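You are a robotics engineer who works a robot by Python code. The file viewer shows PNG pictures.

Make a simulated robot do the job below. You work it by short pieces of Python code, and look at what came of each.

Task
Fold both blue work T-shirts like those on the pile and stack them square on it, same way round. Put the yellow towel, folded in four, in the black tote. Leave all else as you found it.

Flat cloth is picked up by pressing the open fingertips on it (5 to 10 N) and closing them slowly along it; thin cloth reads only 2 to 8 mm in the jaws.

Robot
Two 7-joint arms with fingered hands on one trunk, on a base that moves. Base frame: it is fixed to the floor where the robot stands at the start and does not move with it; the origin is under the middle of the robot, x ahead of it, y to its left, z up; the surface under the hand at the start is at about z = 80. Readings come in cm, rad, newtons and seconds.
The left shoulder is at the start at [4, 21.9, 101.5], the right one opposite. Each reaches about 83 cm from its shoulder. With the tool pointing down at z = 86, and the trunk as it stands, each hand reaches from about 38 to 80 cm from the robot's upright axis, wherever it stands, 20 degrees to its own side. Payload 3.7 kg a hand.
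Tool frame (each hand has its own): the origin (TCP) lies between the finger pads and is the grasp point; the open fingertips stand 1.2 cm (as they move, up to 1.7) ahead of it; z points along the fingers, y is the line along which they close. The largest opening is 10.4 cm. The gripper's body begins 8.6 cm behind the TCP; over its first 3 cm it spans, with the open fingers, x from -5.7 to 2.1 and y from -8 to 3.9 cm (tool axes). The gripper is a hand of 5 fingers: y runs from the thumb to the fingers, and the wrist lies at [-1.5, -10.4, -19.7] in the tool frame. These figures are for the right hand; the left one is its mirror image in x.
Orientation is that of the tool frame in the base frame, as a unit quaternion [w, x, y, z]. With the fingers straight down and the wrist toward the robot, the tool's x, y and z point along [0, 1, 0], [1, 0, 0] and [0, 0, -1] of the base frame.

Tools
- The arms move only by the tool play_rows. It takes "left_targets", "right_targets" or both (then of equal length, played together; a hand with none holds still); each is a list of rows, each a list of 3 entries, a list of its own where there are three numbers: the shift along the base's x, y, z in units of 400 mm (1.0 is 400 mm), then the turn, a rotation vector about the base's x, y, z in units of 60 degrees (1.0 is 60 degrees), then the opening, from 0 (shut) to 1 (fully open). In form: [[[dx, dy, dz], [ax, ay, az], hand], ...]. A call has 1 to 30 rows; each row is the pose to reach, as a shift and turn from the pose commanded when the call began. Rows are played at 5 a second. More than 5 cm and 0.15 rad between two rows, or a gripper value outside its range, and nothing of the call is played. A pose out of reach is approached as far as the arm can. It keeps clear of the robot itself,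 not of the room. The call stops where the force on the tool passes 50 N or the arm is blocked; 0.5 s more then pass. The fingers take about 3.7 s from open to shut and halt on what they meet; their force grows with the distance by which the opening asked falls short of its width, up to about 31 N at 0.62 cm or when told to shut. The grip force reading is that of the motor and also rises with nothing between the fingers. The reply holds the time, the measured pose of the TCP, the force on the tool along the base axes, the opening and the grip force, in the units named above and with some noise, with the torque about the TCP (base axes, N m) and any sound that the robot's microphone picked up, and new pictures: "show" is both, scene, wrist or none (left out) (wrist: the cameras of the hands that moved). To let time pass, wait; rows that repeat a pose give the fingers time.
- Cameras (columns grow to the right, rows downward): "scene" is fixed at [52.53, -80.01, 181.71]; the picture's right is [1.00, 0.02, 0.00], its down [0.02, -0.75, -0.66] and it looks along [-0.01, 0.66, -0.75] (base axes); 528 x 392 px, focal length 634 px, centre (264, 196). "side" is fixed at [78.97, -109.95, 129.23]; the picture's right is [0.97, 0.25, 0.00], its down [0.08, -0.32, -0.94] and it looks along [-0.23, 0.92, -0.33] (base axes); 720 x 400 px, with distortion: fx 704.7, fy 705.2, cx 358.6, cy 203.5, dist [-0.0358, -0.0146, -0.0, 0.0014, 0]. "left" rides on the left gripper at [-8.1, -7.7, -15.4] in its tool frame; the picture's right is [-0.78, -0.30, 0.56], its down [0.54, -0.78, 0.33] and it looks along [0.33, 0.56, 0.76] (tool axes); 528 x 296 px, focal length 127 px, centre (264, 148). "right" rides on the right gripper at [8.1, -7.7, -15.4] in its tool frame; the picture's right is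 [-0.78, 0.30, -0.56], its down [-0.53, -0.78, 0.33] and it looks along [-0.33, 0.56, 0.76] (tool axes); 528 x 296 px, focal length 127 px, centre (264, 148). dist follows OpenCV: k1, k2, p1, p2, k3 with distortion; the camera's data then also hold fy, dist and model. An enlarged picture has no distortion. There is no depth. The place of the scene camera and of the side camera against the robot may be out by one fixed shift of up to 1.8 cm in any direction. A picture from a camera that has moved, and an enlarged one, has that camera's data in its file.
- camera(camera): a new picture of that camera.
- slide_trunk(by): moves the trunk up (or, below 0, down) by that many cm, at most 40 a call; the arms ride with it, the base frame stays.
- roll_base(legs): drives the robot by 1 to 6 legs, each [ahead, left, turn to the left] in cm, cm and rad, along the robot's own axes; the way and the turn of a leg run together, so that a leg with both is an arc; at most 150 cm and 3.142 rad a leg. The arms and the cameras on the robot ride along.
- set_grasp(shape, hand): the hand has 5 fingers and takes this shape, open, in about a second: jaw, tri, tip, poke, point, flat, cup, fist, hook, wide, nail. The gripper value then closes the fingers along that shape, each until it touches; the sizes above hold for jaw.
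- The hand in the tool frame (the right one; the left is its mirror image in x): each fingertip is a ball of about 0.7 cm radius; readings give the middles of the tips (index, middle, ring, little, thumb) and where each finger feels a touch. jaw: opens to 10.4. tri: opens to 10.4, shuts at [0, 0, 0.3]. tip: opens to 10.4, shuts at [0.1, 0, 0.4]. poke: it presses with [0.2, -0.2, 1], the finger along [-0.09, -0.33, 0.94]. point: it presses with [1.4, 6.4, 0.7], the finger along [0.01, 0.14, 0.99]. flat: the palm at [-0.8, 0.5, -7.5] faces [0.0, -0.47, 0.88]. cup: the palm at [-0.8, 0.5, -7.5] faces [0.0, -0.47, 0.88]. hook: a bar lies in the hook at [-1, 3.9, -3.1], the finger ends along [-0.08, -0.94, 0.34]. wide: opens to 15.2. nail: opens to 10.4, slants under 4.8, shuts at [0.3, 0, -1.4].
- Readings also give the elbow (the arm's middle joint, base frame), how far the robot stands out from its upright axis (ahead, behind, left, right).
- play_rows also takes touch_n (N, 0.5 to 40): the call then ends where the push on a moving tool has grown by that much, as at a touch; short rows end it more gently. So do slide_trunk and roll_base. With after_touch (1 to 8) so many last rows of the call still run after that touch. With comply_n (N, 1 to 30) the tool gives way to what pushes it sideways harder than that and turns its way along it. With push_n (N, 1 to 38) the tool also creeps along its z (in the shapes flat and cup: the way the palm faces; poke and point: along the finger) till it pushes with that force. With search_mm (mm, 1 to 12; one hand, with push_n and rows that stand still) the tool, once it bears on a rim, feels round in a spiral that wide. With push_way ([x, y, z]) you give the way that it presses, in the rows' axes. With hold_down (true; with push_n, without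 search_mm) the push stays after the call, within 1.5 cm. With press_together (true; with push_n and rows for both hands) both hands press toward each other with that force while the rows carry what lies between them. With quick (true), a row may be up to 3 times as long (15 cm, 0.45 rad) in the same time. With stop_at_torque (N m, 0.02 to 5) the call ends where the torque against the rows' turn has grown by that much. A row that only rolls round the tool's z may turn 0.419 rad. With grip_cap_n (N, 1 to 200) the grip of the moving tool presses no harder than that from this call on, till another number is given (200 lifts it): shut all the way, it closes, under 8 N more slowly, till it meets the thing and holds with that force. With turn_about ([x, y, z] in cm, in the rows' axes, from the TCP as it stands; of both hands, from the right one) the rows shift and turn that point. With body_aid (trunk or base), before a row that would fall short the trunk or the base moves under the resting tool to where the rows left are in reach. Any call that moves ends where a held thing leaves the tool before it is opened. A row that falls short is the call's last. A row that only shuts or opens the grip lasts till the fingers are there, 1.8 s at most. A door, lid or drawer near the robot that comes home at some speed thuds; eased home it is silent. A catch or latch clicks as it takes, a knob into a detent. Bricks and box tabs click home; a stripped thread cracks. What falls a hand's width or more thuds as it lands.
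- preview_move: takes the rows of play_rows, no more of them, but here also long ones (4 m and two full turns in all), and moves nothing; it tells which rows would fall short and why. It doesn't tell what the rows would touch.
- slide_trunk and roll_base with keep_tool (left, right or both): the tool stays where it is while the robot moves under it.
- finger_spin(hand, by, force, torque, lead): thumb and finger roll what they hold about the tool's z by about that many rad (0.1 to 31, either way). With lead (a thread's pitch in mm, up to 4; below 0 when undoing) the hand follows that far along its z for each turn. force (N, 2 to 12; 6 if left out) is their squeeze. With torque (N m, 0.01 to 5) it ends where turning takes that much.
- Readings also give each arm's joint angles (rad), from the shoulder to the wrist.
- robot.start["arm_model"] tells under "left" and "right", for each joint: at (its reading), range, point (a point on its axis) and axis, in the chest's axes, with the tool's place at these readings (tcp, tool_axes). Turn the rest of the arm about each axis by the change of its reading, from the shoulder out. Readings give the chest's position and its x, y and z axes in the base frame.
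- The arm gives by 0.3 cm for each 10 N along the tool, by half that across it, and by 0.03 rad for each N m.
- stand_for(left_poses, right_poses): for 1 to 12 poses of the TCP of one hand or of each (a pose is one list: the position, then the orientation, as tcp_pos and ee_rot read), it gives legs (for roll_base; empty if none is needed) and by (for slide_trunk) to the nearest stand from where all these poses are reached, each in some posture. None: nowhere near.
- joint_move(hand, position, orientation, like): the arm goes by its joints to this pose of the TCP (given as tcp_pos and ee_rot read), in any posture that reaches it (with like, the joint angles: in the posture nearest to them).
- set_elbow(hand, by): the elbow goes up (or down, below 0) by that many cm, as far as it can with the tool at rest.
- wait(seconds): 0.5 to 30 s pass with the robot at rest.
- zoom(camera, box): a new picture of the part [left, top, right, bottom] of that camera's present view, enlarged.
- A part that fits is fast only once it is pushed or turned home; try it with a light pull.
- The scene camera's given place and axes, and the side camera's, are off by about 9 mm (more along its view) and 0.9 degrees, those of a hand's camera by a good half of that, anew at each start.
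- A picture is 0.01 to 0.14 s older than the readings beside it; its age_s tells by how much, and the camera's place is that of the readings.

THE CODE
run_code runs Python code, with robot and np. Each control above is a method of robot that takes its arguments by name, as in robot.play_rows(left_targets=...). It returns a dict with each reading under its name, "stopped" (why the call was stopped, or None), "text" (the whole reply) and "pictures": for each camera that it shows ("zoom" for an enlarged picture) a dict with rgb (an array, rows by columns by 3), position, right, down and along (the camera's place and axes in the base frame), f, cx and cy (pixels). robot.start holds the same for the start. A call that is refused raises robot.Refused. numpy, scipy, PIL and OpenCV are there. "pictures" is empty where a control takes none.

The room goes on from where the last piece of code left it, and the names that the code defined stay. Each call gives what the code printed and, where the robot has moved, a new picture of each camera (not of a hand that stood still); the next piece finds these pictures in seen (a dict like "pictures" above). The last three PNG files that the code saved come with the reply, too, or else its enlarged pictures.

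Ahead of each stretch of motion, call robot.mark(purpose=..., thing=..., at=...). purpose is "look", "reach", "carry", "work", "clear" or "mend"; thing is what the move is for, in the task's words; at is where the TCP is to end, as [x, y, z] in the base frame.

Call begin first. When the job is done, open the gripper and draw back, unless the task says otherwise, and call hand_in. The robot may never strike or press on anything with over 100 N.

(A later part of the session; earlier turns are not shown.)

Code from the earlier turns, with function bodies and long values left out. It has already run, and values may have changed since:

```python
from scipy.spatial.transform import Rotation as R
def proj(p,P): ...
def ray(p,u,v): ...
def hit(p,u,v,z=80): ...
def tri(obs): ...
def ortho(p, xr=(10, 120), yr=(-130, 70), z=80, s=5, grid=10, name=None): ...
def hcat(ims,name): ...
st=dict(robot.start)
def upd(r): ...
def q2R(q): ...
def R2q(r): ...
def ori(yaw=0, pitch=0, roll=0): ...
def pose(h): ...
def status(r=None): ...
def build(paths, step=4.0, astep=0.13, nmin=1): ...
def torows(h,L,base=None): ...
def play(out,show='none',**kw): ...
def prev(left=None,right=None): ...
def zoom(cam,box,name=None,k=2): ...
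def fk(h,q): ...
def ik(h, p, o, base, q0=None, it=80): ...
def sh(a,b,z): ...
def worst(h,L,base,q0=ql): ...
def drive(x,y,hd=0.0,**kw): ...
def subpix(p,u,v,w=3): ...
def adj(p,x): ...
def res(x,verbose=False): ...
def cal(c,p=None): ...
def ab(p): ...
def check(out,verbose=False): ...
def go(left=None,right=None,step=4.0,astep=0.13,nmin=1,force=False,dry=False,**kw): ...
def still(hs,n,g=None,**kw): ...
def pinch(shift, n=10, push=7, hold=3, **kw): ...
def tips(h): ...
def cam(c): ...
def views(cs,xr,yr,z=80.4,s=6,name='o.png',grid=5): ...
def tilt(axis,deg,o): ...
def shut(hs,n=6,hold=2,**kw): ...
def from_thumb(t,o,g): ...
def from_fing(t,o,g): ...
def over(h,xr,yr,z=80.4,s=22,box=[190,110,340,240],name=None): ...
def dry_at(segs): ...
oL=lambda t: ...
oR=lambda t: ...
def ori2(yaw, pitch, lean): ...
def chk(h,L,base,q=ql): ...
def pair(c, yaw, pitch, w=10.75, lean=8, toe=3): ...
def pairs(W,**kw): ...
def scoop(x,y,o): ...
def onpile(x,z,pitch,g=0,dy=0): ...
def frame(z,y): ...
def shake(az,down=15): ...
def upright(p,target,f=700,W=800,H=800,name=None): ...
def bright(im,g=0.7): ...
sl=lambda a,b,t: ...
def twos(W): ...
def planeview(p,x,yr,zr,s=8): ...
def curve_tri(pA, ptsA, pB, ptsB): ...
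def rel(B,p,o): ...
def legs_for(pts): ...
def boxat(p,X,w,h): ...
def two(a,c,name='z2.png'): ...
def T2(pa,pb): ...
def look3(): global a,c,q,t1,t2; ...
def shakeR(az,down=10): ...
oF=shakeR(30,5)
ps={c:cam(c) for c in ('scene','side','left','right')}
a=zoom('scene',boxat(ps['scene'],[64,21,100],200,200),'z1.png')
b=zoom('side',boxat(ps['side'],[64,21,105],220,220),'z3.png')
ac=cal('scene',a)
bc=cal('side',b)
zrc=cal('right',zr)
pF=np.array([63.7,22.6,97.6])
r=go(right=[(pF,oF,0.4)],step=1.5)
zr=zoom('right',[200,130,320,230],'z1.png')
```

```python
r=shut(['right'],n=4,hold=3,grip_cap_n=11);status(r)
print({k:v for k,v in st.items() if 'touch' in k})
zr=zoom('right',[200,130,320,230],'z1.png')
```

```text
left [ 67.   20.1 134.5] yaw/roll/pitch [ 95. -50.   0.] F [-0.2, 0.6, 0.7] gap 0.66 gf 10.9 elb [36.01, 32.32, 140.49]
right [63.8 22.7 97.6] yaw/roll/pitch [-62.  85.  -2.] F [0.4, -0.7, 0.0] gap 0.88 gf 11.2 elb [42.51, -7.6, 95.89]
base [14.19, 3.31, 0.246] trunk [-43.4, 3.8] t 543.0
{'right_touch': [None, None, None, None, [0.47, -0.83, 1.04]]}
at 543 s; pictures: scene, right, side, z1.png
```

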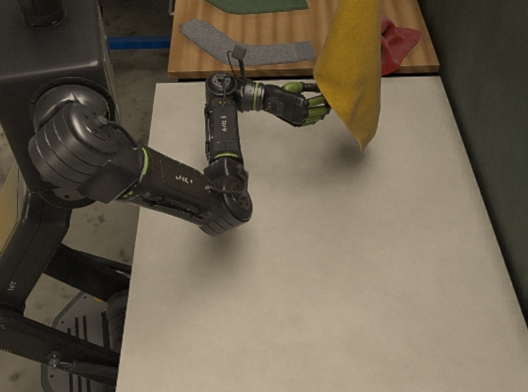

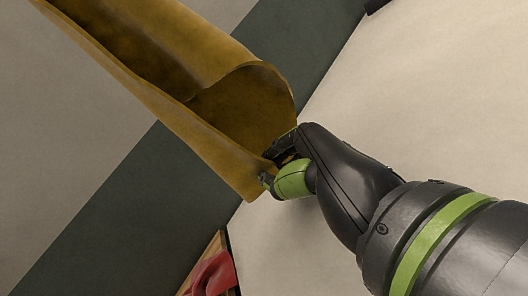

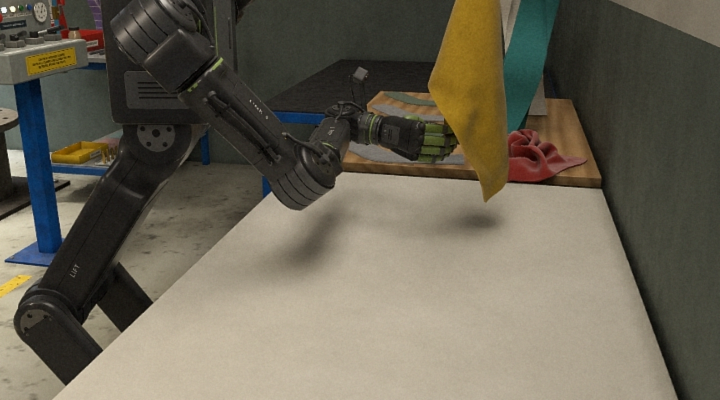

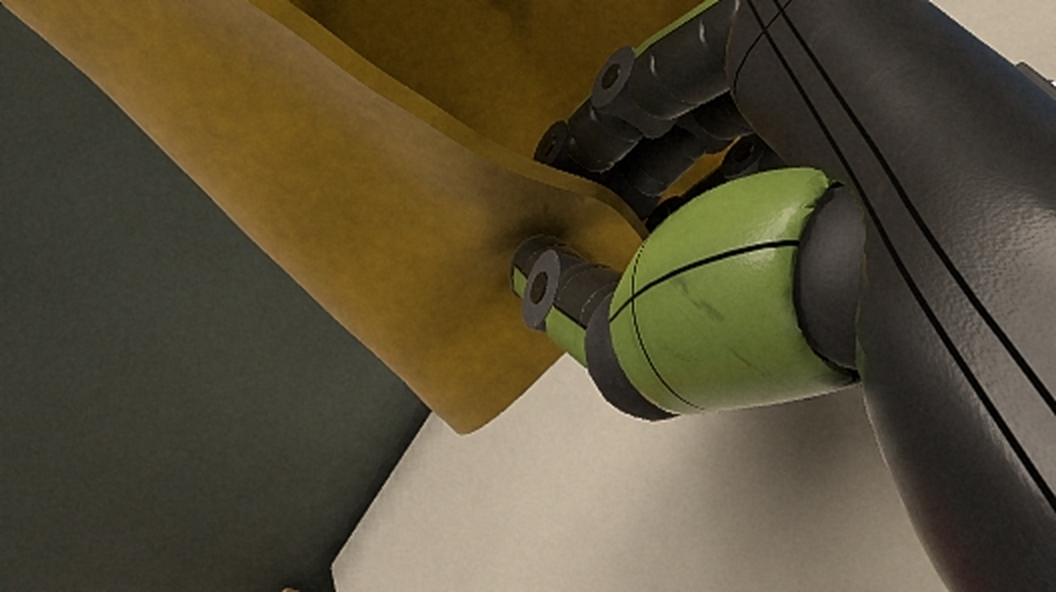

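```python
print([k for k in st.keys()])
am=robot.start['arm_model']
for h in('left','right'):
    print(h,[np.round(j['range'],2).tolist() for j in am[h]['joints']] if 'joints' in am[h] else am[h])
    print([v for k,v in st.items() if k.startswith(h) and 'joint' in k])
zl=zoom('left',[215,135,315,215],'z1.png')
```

```text
['stopped', 'text', 'clock', 'left_tcp_pos', 'left_ee_rot', 'left_contact_force', 'left_moment', 'left_finger_gap', 'left_finger_force', 'left_shape', 'left_fingertips', 'left_joint angles', 'left_elbow', 'right_tcp_pos', 'right_ee_rot', 'right_contact_force', 'right_moment', 'right_finger_gap', 'right_finger_force', 'right_shape', 'right_fingertips', 'right_joint angles', 'right_elbow', 'trunk travel left (down, up)', 'robot x, y, heading', 'stands out', 'chest position', 'chest axes', 'pictures', 'arm_model', "right joints allow a turn about the tool's z of", 'left hand out of reach, approached as far as the arm can', "left joints allow a turn about the tool's z of", 'left_mean force', 'right_mean force', 'stopped in row 3 (left hand)', 'right_touch', 'stopped in row 4 (right hand)', 'stopped in row 12 (right hand)', 'right hand out of reach, approached as far as the arm can', 'stopped in row 10 (right hand)']
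left {'at': [1.23499, 1.04458, -0.62064, 2.05355, 1.20183, -1.79751, 0.73845], 'range': [[-1.15192, 2.96706], [-0.40143, 2.56563], [-2.56563, 2.56563], [0.03491, 2.51327], [-2.86234, 2.86234], [-2.00713, 2.00713], [-3.00197, 3.00197]], 'point': [[3.85, 14.96, 0.08], [3.85, 21.81, 0.09], [8.37, 30.04, -1.47], [20.39, 48.66, -3.91], [26.01, 43.73, 2.08], [34.71, 30.57, 14.23], [38.02, 30.57, 9.84]], 'axis': [[0.0, -1.0, -0.001], [0.3281, -0.001, 0.9446], [-0.4745, -0.8648, 0.164], [0.4736, -0.4078, -0.7806], [-0.4369, 0.6608, -0.6103], [-0.5424, -0.7348, -0.4073], [-0.601, 0.0006, 0.7993]], 'slides': [False, False, False, False, False, False, False], 'tcp': [45.13, 29.08, -5.51], 'tool_axes': [[0.0059, 1.0, 0.0037], [1.0, -0.0059, -0.001], [-0.001, 0.0037, -1.0]]}
[[2.288, 0.094, -1.637, 1.363, 1.216, -1.946, 2.723], [2.269, -0.349]]
right {'at': [1.84062, 0.5058, -1.2877, 1.8668, -1.8579, 1.75318, -1.84272], 'range': [[-1.15192, 2.96706], [-0.40143, 2.56563], [-2.56563, 2.56563], [0.03491, 2.51327], [-2.86234, 2.86234], [-2.00713, 2.00713], [-3.00197, 3.00197]], 'point': [[3.85, -15.17, 0.05], [3.85, -22.02, 0.04], [11.87, -26.63, 2.27], [31.33, -35.71, 8.25], [34.21, -27.3, 11.83], [36.42, -8.5, 17.98], [39.72, -8.5, 13.59]], 'axis': [[0.0, -1.0, -0.001], [0.268, 0.001, -0.9634], [0.8428, -0.4847, 0.234], [-0.3877, -0.2453, 0.8885], [0.1112, 0.9445, 0.3092], [-0.7678, 0.2792, -0.5767], [0.6004, -0.001, -0.7997]], 'slides': [False, False, False, False, False, False, False], 'tcp': [46.84, -6.98, -1.75], 'tool_axes': [[0.0095, 0.9999, 0.0059], [1.0, -0.0095, -0.0018], [-0.0018, 0.0059, -1.0]]}
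[[0.703, -0.08, -1.37, 1.487, -0.848, -1.784, 2.979], [0.175, -4.538]]
at 543 s; pictures: z1.png
```

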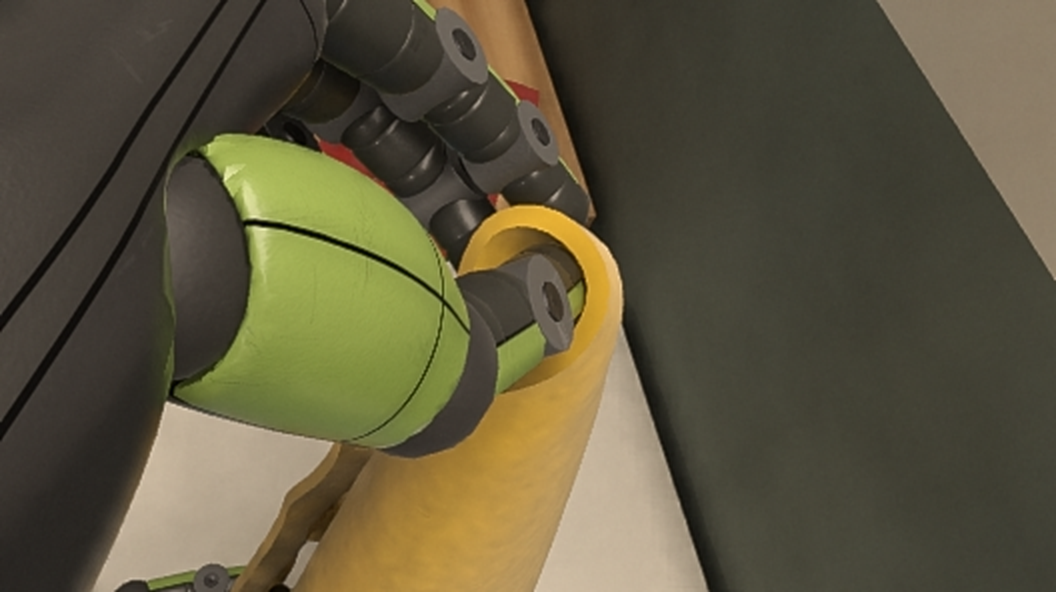

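```python
def quiet(paths):
    out=build(paths,6,0.25)
    n=len(next(iter(out.values())))
    idx=sorted(set(np.linspace(0,n-1,min(n,30)).round().astype(int)))
    r=robot.preview_move(**{h+'_targets':torows(h,[out[h][i] for i in idx]) for h in out})
    return 'every row is in reach' in r['text'], r['text']
def dirv(a): return np.array([np.cos(np.radians(a)),np.sin(np.radians(a)),0])
res={}
for pL in ([66,22],[72,22],[66,32],[74,32],[80,22],[72,40],[80,10]):
    line=[]
    for psi in (110,130,150,170,190):
        L=[([*pL,114],ori(psi,-10)),([*pL,84],ori(psi,-25))]
        ok1,_=quiet({'left':L[:1]});ok,t=quiet({'left':L})
        line.append(f'{psi}:{int(ok1)}{int(ok)}')
    print(pL,line)
```

```text
[66, 22] ['110:11', '130:11', '150:00', '170:00', '190:00']
[72, 22] ['110:00', '130:00', '150:00', '170:00', '190:00']
[66, 32] ['110:11', '130:11', '150:11', '170:00', '190:00']
[74, 32] ['110:00', '130:00', '150:00', '170:00', '190:00']
[80, 22] ['110:00', '130:00', '150:00', '170:00', '190:00']
[72, 40] ['110:00', '130:00', '150:00', '170:00', '190:00']
[80, 10] ['110:00', '130:00', '150:00', '170:00', '190:00']
at 543 s; pictures: scene, side
```

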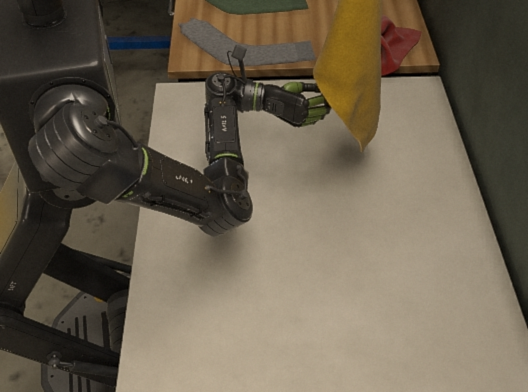

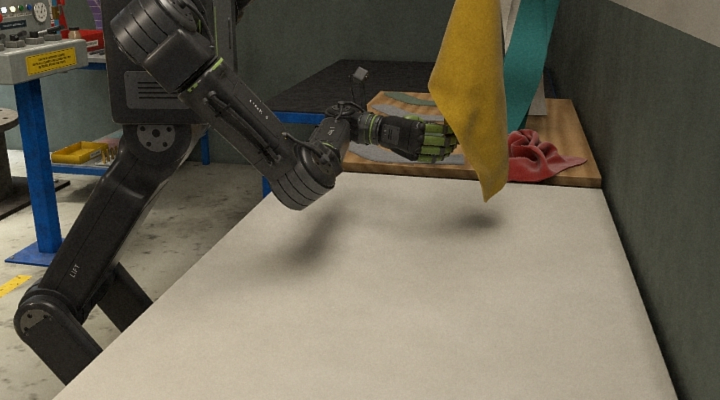

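```python
print(quiet({'left':[([72,22,114],ori(130,-10))]})[1])
for pit in (-25,-40):
  for pL in ([50,30],[58,30],[64,30],[50,42],[58,42],[64,42],[50,54],[58,54]):
    line=[]
    for psi in (140,155,170,185):
        L=[([*pL,114],ori(psi,pit)),([*pL,84],ori(psi,pit))]
        ok1,_=quiet({'left':L[:1]});ok,t=quiet({'left':L})
        line.append(f'{psi}:{int(ok1)}{int(ok)}')
    print(pit,pL,line)
```

```text
left hand would fall short: row 4, 5 (row 4: joint 6 at its end (1 is at the shoulder); short by 0.8 cm and 0.035 rad; no clear posture reaches the last pose from here; it does with the base 10.0 cm ahead and 0.0 to the left; it does with the tool turned by [-0.052, -0.524, 0.07] rad about the base axes; with body_aid the robot looks for a place from which the rows are in reach)
left fingertips at the last pose, as now bent (base frame): [[71.9, 22.9, 113.5], [70.7, 21.7, 113.6], [69.5, 20.5, 113.9], [68.2, 19.8, 115.1], [72.5, 21.5, 114.0]]
-25 [50, 30] ['140:10', '155:00', '170:00', '185:00']
-25 [58, 30] ['140:10', '155:10', '170:00', '185:00']
-25 [64, 30] ['140:11', '155:10', '170:00', '185:00']
-25 [50, 42] ['140:10', '155:10', '170:00', '185:00']
-25 [58, 42] ['140:11', '155:10', '170:00', '185:00']
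-25 [64, 42] ['140:11', '155:11', '170:10', '185:00']
-25 [50, 54] ['140:11', '155:11', '170:10', '185:00']
-25 [58, 54] ['140:11', '155:11', '170:11', '185:00']
-40 [50, 30] ['140:10', '155:00', '170:00', '185:00']
-40 [58, 30] ['140:10', '155:00', '170:00', '185:00']
-40 [64, 30] ['140:11', '155:10', '170:00', '185:00']
-40 [50, 42] ['140:11', '155:00', '170:00', '185:00']
-40 [58, 42] ['140:11', '155:10', '170:00', '185:00']
-40 [64, 42] ['140:11', '155:11', '170:00', '185:00']
-40 [50, 54] ['140:11', '155:11', '170:00', '185:00']
-40 [58, 54] ['140:11', '155:11', '170:11', '185:00']
at 543 s; pictures: scene, side
```

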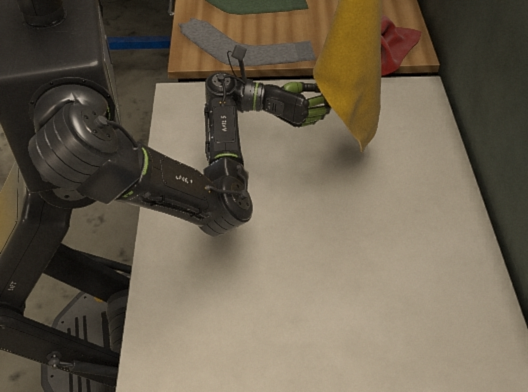

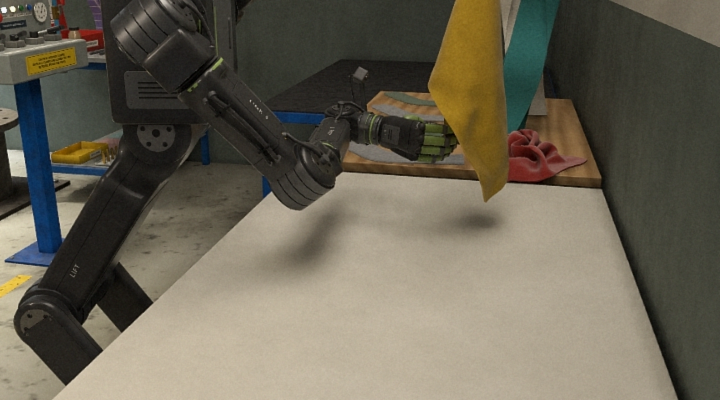

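```python
def LR(x,yL,z,psi=145,pl=-25,pr=25,al=0,W=37.0):
    n=dirv(al+90);pl_=np.array([x,yL,z],float)
    return (pl_,ori(psi,pl),0),(pl_-W*n,ori(al,pr),0)
pL0,oL0=pose('left');pR0,oR0=pose('right')
def spread(fin):
    L=[];Rr=[]
    for t in (0.25,0.5,0.75,1.0):
        d0=pR0-pL0;d1=fin[1][0]-fin[0][0]
        ax=np.cross(d0,d1);ang=np.arctan2(np.linalg.norm(ax),d0@d1);ax/=np.linalg.norm(ax)
        d=R.from_rotvec(ax*ang*t).apply(d0)/np.linalg.norm(d0)*(37-2.5*np.sin(np.pi*t))
        pl_=pL0+(fin[0][0]-pL0)*np.array([t,t,t**2])
        L.append((pl_,sl(oL0,fin[0][1],t),0));Rr.append((pl_+d,sl(oR0,fin[1][1],t),0))
    return L,Rr
for yL,psi,al,xs in ((39,145,0,56),(39,140,0,56),(41,145,-5,57),(41,150,0,57)):
    L,Rr=spread(LR(xs,yL,114,psi,al=al))
    for dx,z,pl,pr in((4,108,-25,25),(14,97,-25,20),(6,83,-35,35)):
        a_,b_=LR(xs+dx,yL,z,psi,pl,pr,al);L.append(a_);Rr.append(b_)
    ok,t=quiet({'left':L,'right':Rr});print(yL,psi,al,ok,'' if ok else '\n'.join(l for l in t.split('\n') if 'fingertips at' not in l))
print([np.round(w[0],1) for w in L]);print([np.round(w[0],1) for w in Rr])
```

```text
39 145 0 False right hand would fall short: row 6, 7, 8, 9 (row 6: joint 4 at its end (1 is at the shoulder); short by 3.4 cm and 0.209 rad; another posture of the arm reaches the last pose; with body_aid the robot looks for a place from which the rows are in reach)
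39 140 0 False right hand would fall short: row 6, 7, 8, 9 (row 6: joint 4 at its end (1 is at the shoulder); short by 3.4 cm and 0.209 rad; another posture of the arm reaches the last pose; with body_aid the robot looks for a place from which the rows are in reach)
41 145 -5 False right hand would fall short: row 6, 7, 8, 9, 10 (row 6: joint 4, 6 at its end (1 is at the shoulder); short by 1.7 cm and 0.105 rad; another posture of the arm reaches the last pose; with body_aid the robot looks for a place from which the rows are in reach)
41 150 0 False right hand would fall short: row 7, 8, 9 (row 7: the arm would meet the robot's body; short by 0.6 cm and 0.052 rad; another posture of the arm reaches the last pose; with body_aid the robot looks for a place from which the rows are in reach)
[array([ 64.5,  25.3, 133.2]), array([ 62. ,  30.6, 129.3]), array([ 59.5,  35.8, 123. ]), array([ 57.,  41., 114.]), array([ 61.,  41., 108.]), array([71., 41., 97.]), array([63., 41., 83.])]
[array([ 61.6,  13.6, 100.1]), array([ 59.8,   7. , 104.2]), array([ 58.3,   3.5, 109. ]), array([ 57.,   4., 114.]), array([ 61.,   4., 108.]), array([71.,  4., 97.]), array([63.,  4., 83.])]
at 543 s; pictures: scene, side
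```

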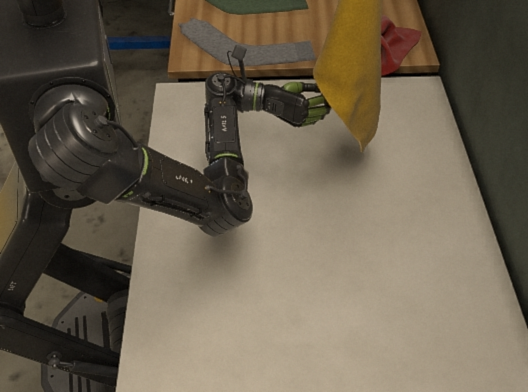

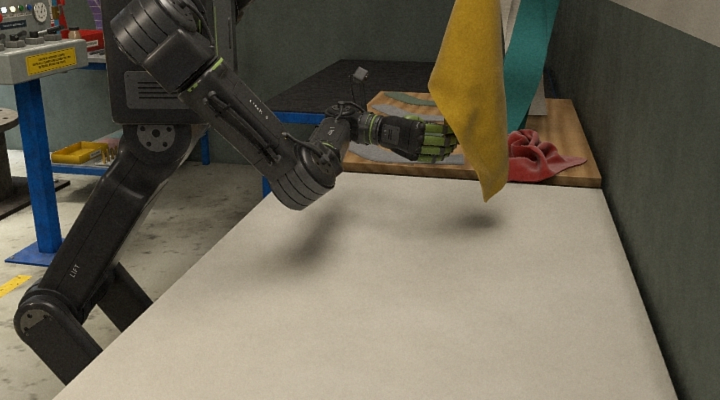

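```python
def spread(fin):
    L=[];Rr=[]
    for t in (0.25,0.5,0.75,1.0):
        d0=pR0-pL0;d1=fin[1][0]-fin[0][0]
        ax=np.cross(d0,d1);ang=np.arctan2(np.linalg.norm(ax),d0@d1);ax/=np.linalg.norm(ax)
        d=R.from_rotvec(ax*ang*t).apply(d0)/np.linalg.norm(d0)*(37-4.5*np.sin(np.pi*t))
        pl_=pL0+(fin[0][0]-pL0)*np.array([t,t,t**2.5])
        L.append((pl_,sl(oL0,fin[0][1],t),0));Rr.append((pl_+d,sl(oR0,fin[1][1],t),0))
    return L,Rr
for yL,psi,al,xs,pr0 in ((39,145,0,62,15),(39,145,0,60,5),(38,145,0,64,20),(38,145,0,62,10),(37,145,0,62,15),(39,150,0,62,15)):
    L,Rr=spread(LR(xs,yL,113,psi,pr=pr0,al=al))
    for dx,z,pl,pr in((3,108,-25,pr0),(12,97,-25,20),(5,83,-35,35)):
        a_,b_=LR(xs+dx,yL,z,psi,pl,pr,al);L.append(a_);Rr.append(b_)
    ok,t=quiet({'left':L,'right':Rr});print(yL,psi,al,xs,pr0,ok,'' if ok else '\n'.join(l for l in t.split('\n') if 'fingertips at' not in l))
print([np.round(w[0],1) for w in L]);print([np.round(w[0],1) for w in Rr])
```

```text
39 145 0 62 15 False left hand would fall short: row 13 (row 13: the arm is stretched; short by 1.3 cm and 0.0 rad; another posture of the arm reaches the last pose; with body_aid the robot looks for a place from which the rows are in reach)
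right hand would fall short: row 7, 8, 9, 10 (row 7: the arm would meet the robot's body; short by 0.4 cm and 0.052 rad; another posture of the arm reaches the last pose; with body_aid the robot looks for a place from which the rows are in reach)
39 145 0 60 5 False right hand would fall short: row 6, 7, 8, 9, 10 (row 6: the arm would meet the robot's body; short by 1.8 cm and 0.14 rad; another posture of the arm reaches the last pose; with body_aid the robot looks for a place from which the rows are in reach)
38 145 0 64 20 False left hand would fall short: row 12, 13 (row 12: the arm is stretched; short by 4.5 cm and 0.0 rad; another posture of the arm reaches the last pose; with body_aid the robot looks for a place from which the rows are in reach)
38 145 0 62 10 False left hand would fall short: row 12 (row 12: the arm is stretched; short by 1.1 cm and 0.0 rad; another posture of the arm reaches the last pose; with body_aid the robot looks for a place from which the rows are in reach)
37 145 0 62 15 False left hand would fall short: row 12 (row 12: the arm is stretched; short by 0.9 cm and 0.0 rad; another posture of the arm reaches the last pose; with body_aid the robot looks for a place from which the rows are in reach)
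39 150 0 62 15 False left hand would fall short: row 13 (row 13: the arm is stretched; short by 1.7 cm and 0.0 rad; another posture of the arm reaches the last pose; with body_aid the robot looks for a place from which the rows are in reach)
right hand would fall short: row 7, 8, 9, 10 (row 7: the arm would meet the robot's body; short by 0.4 cm and 0.052 rad; another posture of the arm reaches the last pose; with body_aid the robot looks for a place from which the rows are in reach)
[array([ 65.7,  24.8, 133.8]), array([ 64.5,  29.6, 130.7]), array([ 63.2,  34.3, 124. ]), array([ 62.,  39., 113.]), array([ 65.,  39., 108.]), array([74., 39., 97.]), array([67., 39., 83.])]
[array([ 63. ,  13.5, 102. ]), array([ 62.4,   7.4, 107. ]), array([ 62.1,   3.3, 110.6]), array([ 62.,   2., 113.]), array([ 65.,   2., 108.]), array([74.,  2., 97.]), array([67.,  2., 83.])]
at 543 s; pictures: scene, side
```

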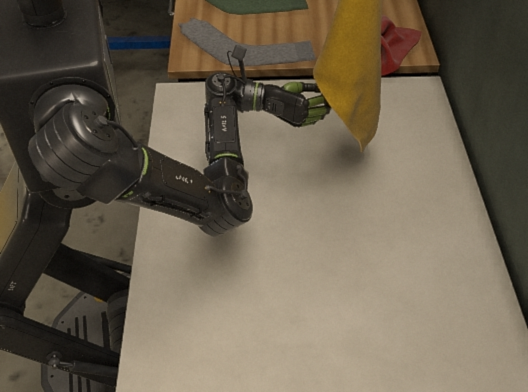

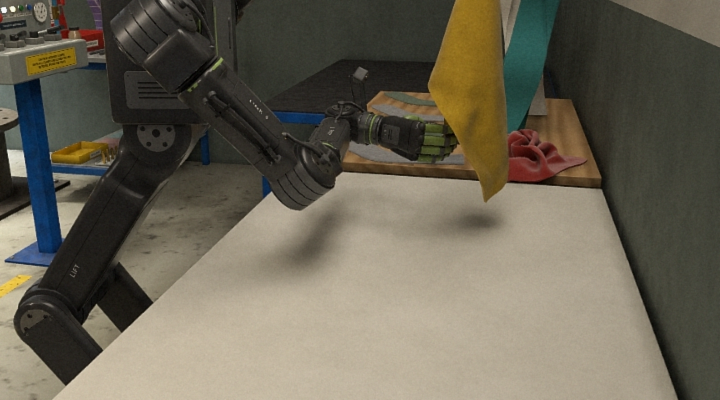

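```python
def LR(x,yL,z,psi=145,pl=-25,pr=25,al=0,W=37.0,yr=0,rr=0):
    n=dirv(al+90);pl_=np.array([x,yL,z],float)
    return (pl_,ori(psi,pl),0),(pl_-W*n,ori(al+yr,pr,rr),0)
for al,xs in ((5,59),(10,59)):
  for pr0,yr,rr in ((20,0,0),(35,0,0),(50,0,0),(25,-20,0),(25,20,0),(25,-15,25)):
    yL=39;psi=148
    L,Rr=spread(LR(xs,yL,113,psi,pr=pr0,al=al,yr=yr,rr=rr))
    for dx,z,pl,pr,k in((3,108,-25,pr0,1),(11,97,-25,25,0.5),(4,83,-35,35,0)):
        a_,b_=LR(xs+dx*np.cos(np.radians(al)),yL+dx*np.sin(np.radians(al)),z,psi,pl,pr,al,yr=yr*k,rr=rr*k);L.append(a_);Rr.append(b_)
    ok,t=quiet({'left':L,'right':Rr});print(al,xs,pr0,yr,rr,ok,'' if ok else ' | '.join(l[:130] for l in t.split('\n') if 'fingertips at' not in l))
```

```text
5 59 20 0 0 True 
5 59 35 0 0 True 
5 59 50 0 0 True 
5 59 25 -20 0 False right hand would fall short: row 9 (row 9: the arm would meet the robot's body; short by 1.1 cm and 0.14 rad; another posture of t
5 59 25 20 0 True 
5 59 25 -15 25 True 
10 59 20 0 0 True 
10 59 35 0 0 True 
10 59 50 0 0 True 
10 59 25 -20 0 True 
10 59 25 20 0 True 
10 59 25 -15 25 True
at 543 s; pictures: scene, side
```

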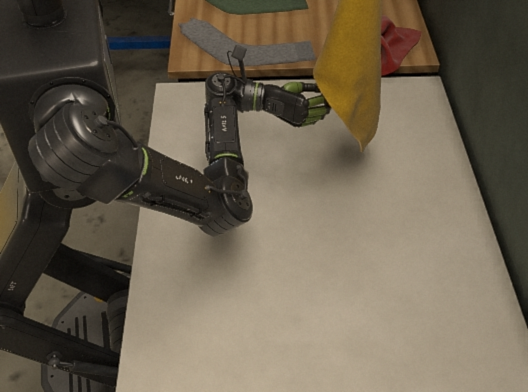

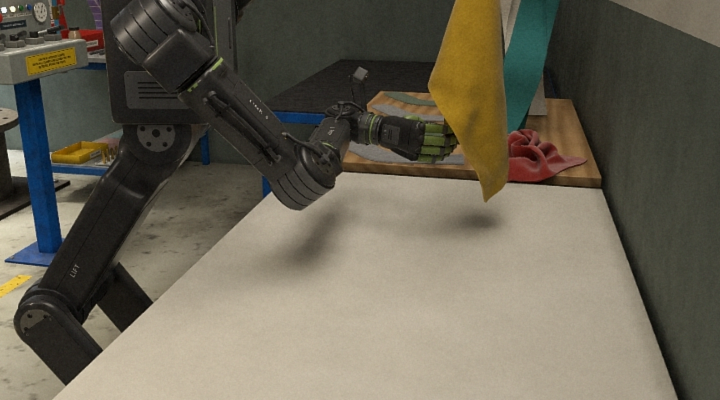

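```python
fin=LR(59,39,114,148,pr=25,al=5,W=36.8)
L,Rr=spread(fin)
robot.mark(purpose='work',thing='yellow towel, spread it by two corners',at=np.round(fin[1][0],1).tolist())
r=go(left=L,right=Rr,step=3.0,astep=0.11);status(r)
ps={c:cam(c) for c in ('scene','side','left','right')}
two(ps['right'],ps['left'])
b=zoom('side',boxat(ps['side'],[62,20,100],200,220),'z3.png')
a=zoom('scene',boxat(ps['scene'],[62,20,100],200,200),'z1.png')
```

```text
left [ 59.1  38.9 114.1] yaw/roll/pitch [148.   0. -25.] F [0.3, -0.4, -0.1] gap 0.66 gf 11.0 elb [30.89, 45.62, 136.5]
right [ 62.2   2.1 114. ] yaw/roll/pitch [ 6.  0. 25.] F [0.6, -0.1, -0.2] gap 0.84 gf 11.3 elb [53.6, -27.1, 117.3]
base [14.19, 3.31, 0.246] trunk [-43.4, 3.8] t 547.7
at 551 s; pictures: scene, right, left, side, z2.png, z3.png, z1.png
```

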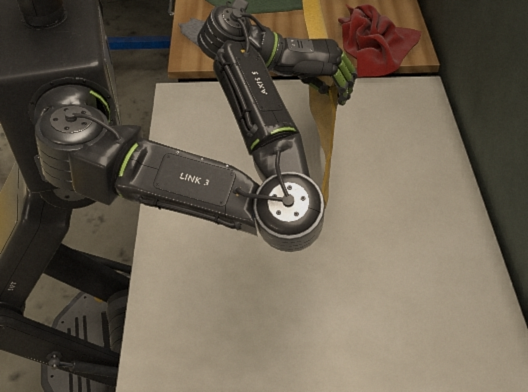

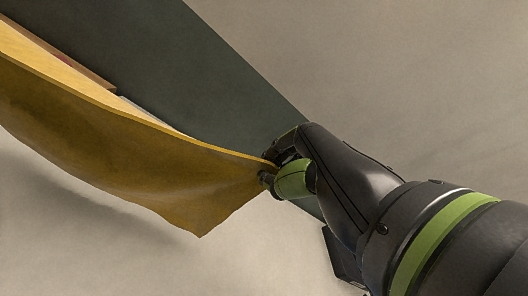

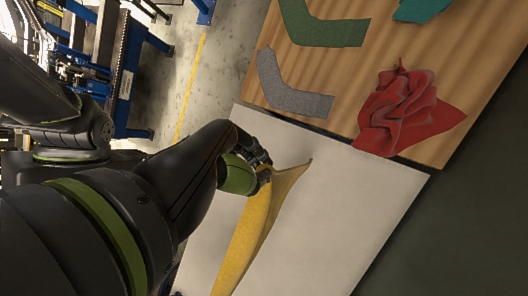

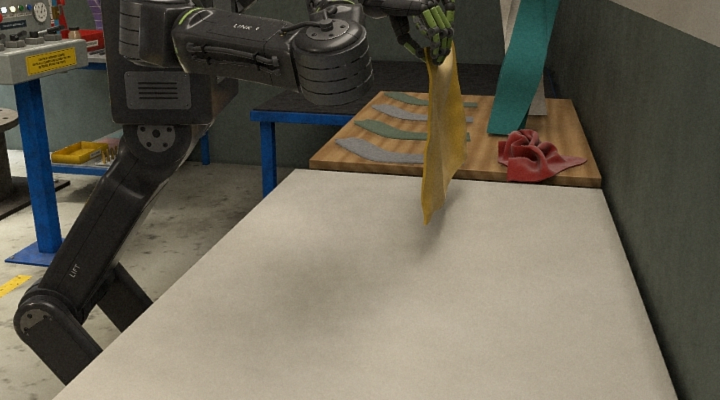

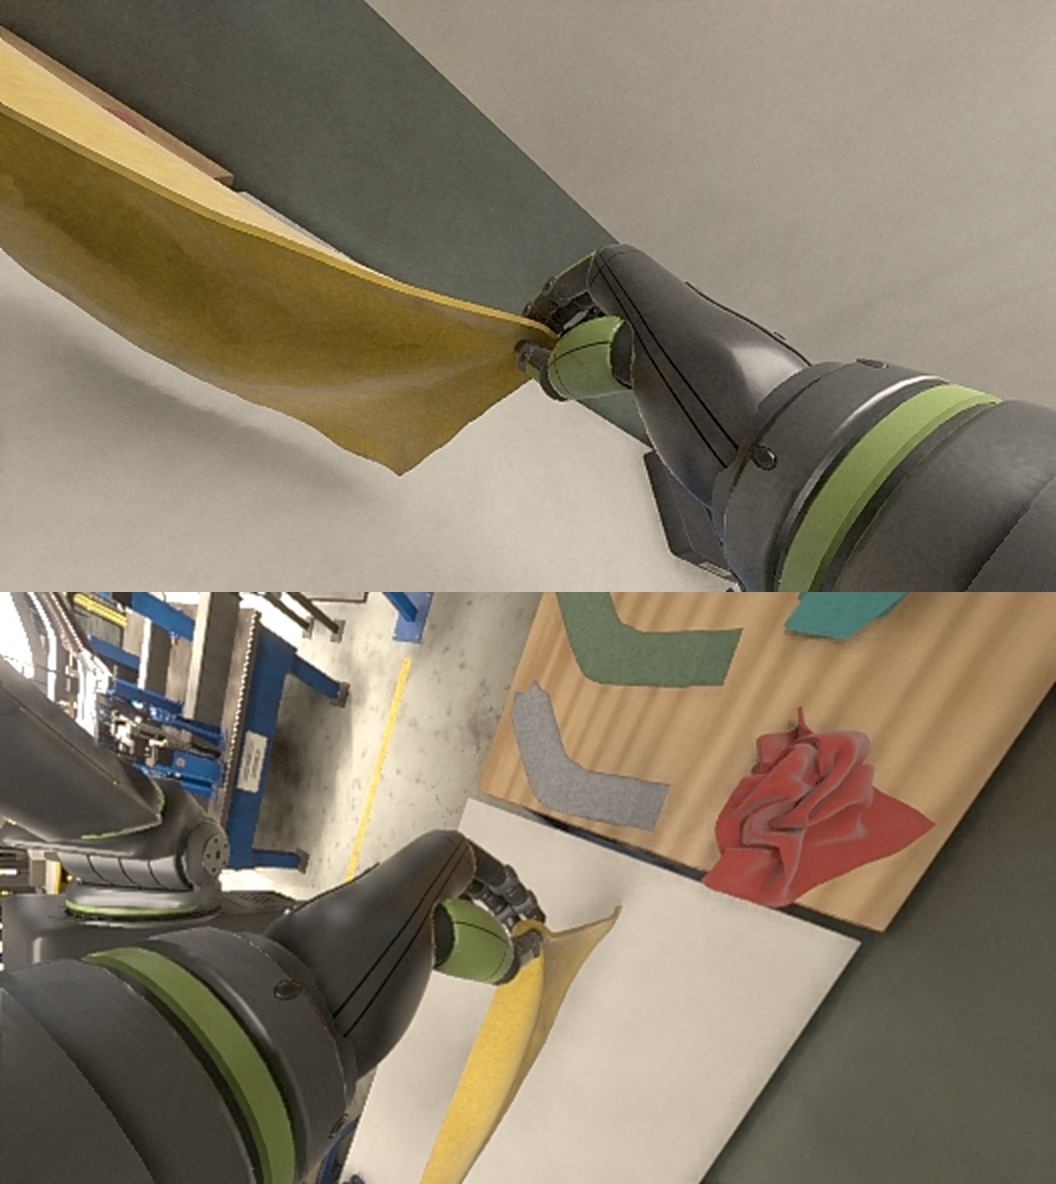

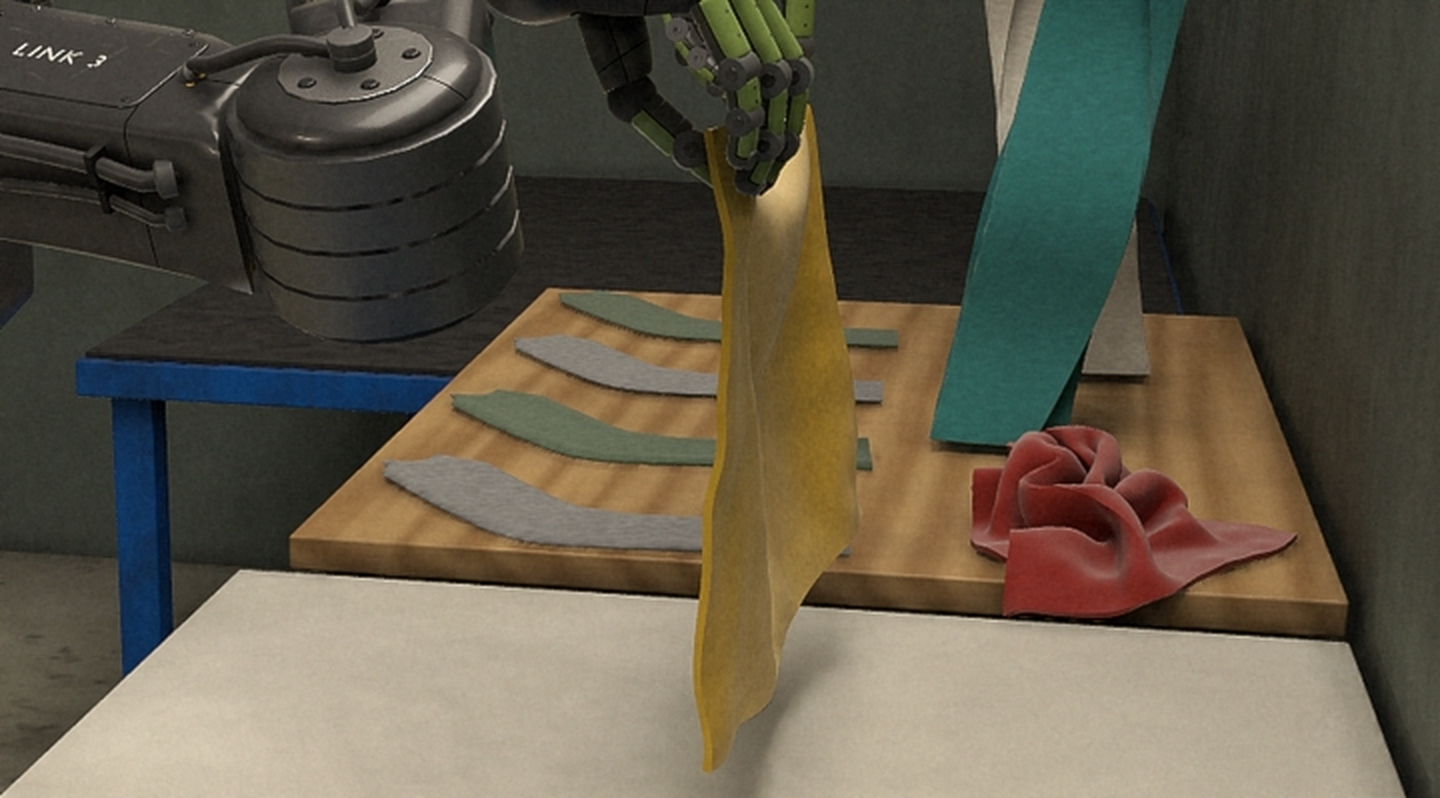

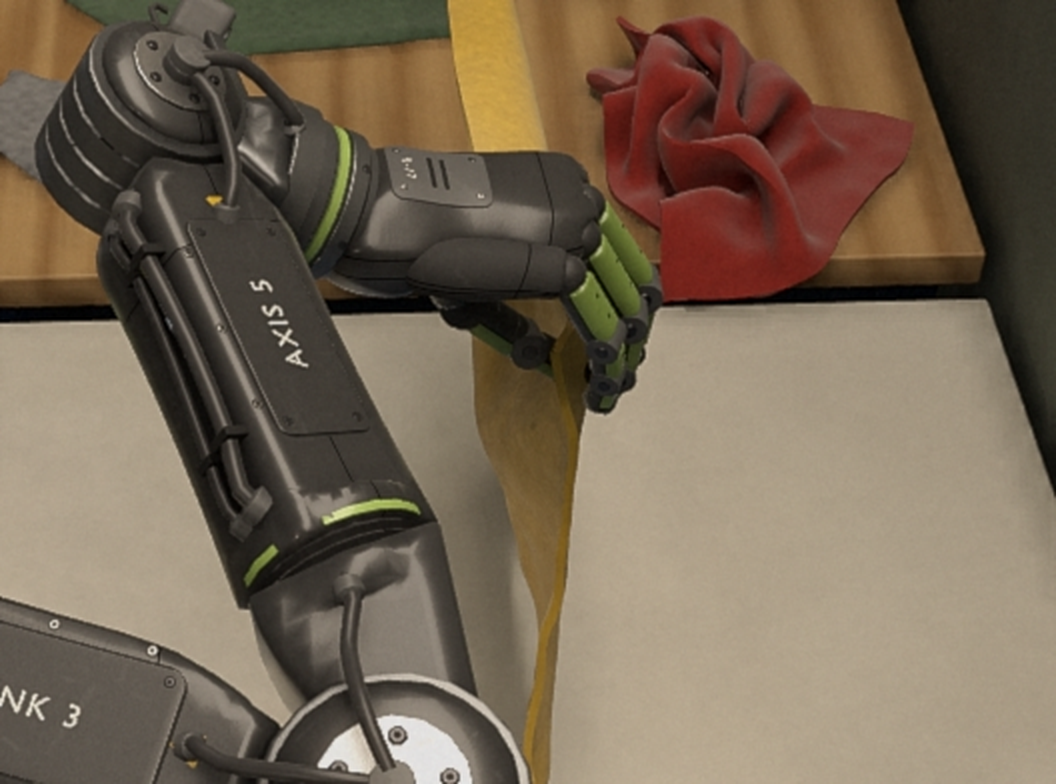

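```python
bc=cal('side',b)
print('G',tri([(bc,710/2,770/2),(ps['right'],402/2,475/2)]))
print('A',tri([(bc,853/2,545/2),(ps['left'],620/2,(908-592)/2)]))
z1=zoom('left',[230,130,340,200],'z1.png');z2=zoom('right',[170,130,340,250],'z3.png')
```

```text
G (array([62.28986048, -0.10749719, 86.74056777]), [0.028545059009462383, 0.028545059009463792])
A (array([63.69340279, 40.52463427, 86.58401354]), [0.48595087050323427, 0.48595087050325125])
at 551 s; pictures: z1.png, z3.png
```

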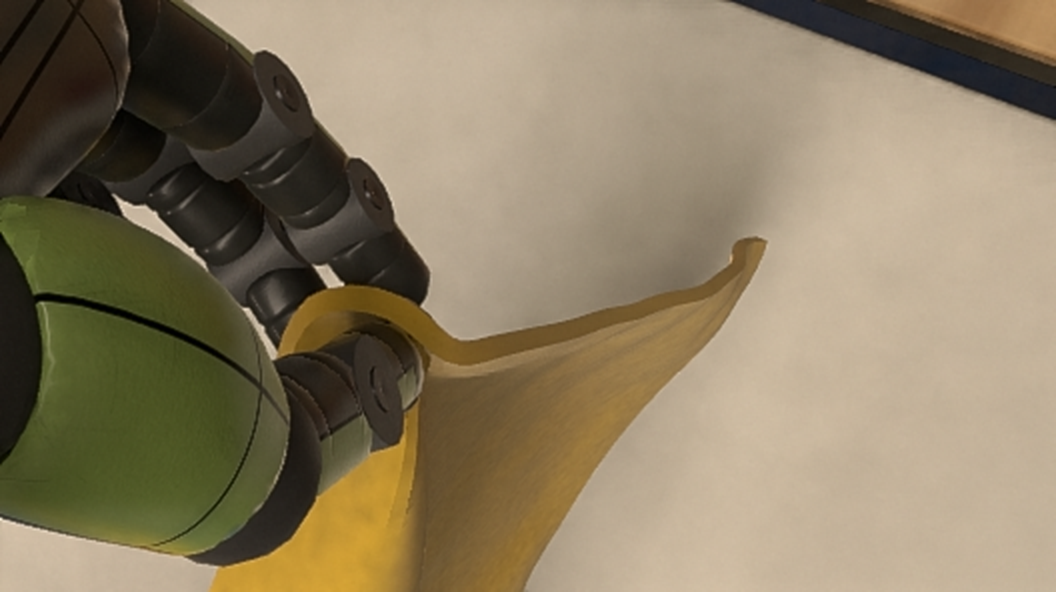

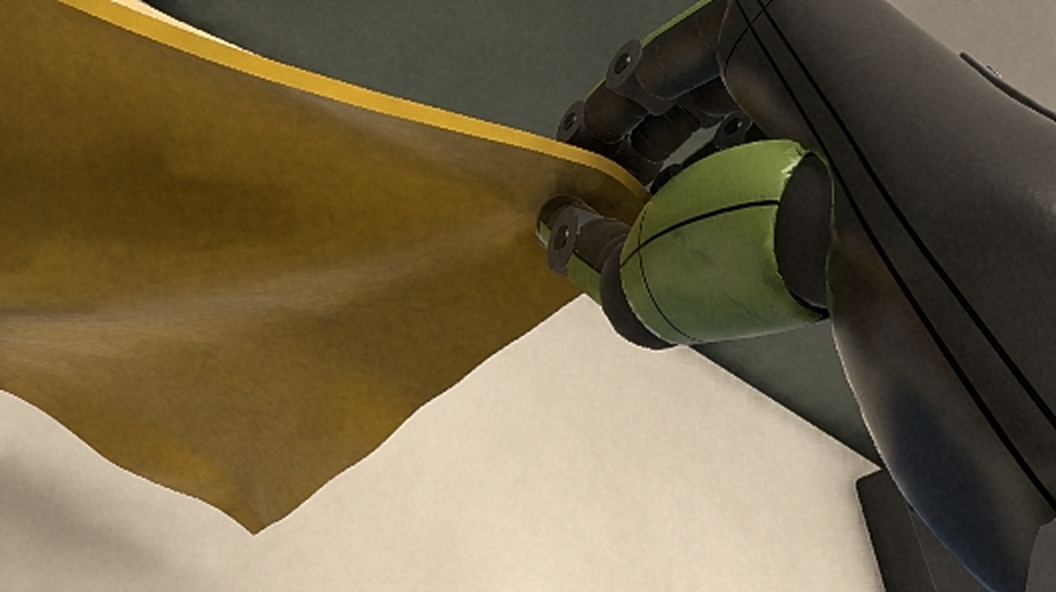

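```python
def WP(dx,z,pl=-25,pr=25,psi=148,W=36.8,al=5):
    return LR(59+dx*np.cos(np.radians(al)),39+dx*np.sin(np.radians(al))-0.06*dx,z,psi,pl,pr,al,W=W)
W_=[WP(1.5,107.2,-20,25),WP(6,105.6,-25,28),WP(10,103,-28,30),WP(12,96.5,-28,30)]
L=[w[0] for w in W_];Rr=[w[1] for w in W_]
fin_=WP(4.5,83,-35,35)
print(quiet({'left':L+[fin_[0]],'right':Rr+[fin_[1]]}))
```

```text
(True, 'every row is in reach\nleft fingertips at the last pose, as now bent (base frame): [[63.2, 39.9, 82.1], [62.4, 38.4, 82.2], [61.5, 37.0, 82.6], [60.1, 36.1, 83.5], [63.7, 38.8, 83.1]]\nright fingertips at the last pose, as now bent (base frame): [[67.6, 3.2, 83.3], [67.6, 1.5, 83.2], [67.4, -0.2, 83.2], [67.0, -1.8, 84.4], [66.3, 2.5, 82.7]]')
at 551 s; pictures: scene, side
```

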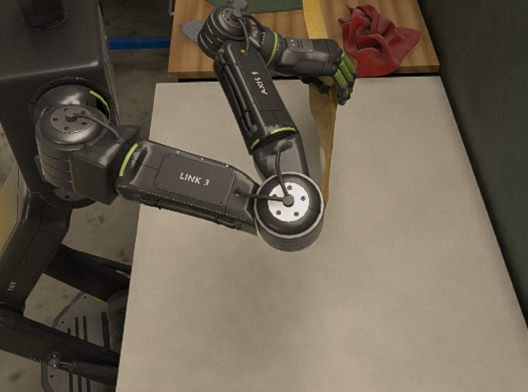

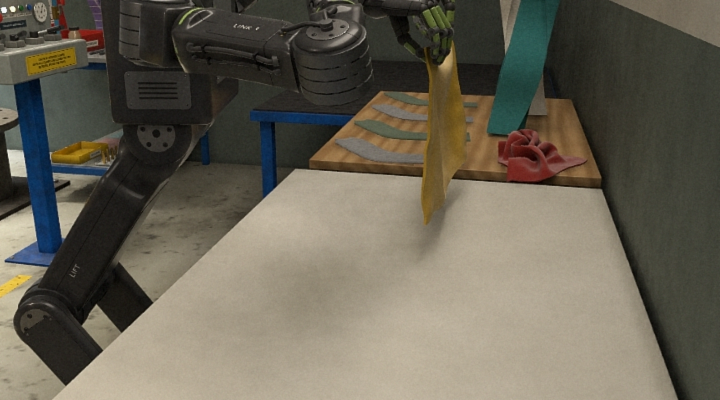

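```python
robot.mark(purpose='work',thing='yellow towel, first fold',at=np.round(Rr[-1][0],1).tolist())
r=go(left=L[:3],right=Rr[:3],step=2.5,astep=0.11);status(r)
ps={c:cam(c) for c in ('scene','side','left','right')}
two(ps['right'],ps['left'])
b=zoom('side',boxat(ps['side'],[66,20,92],160,160),'z3.png')
```

```text
left [ 68.9  39.2 103. ] yaw/roll/pitch [148.   0. -28.] F [0.5, -0.5, 0.2] gap 0.66 gf 11.3 elb [38.78, 41.51, 128.91]
right [ 72.2   2.7 102.9] yaw/roll/pitch [ 5. -0. 30.] F [0.3, -0.4, -0.1] gap 0.84 gf 10.8 elb [51.79, -29.62, 112.3]
base [14.19, 3.31, 0.246] trunk [-43.4, 3.8] t 553.6
at 554 s; pictures: scene, right, left, side, z2.png, z3.png
```

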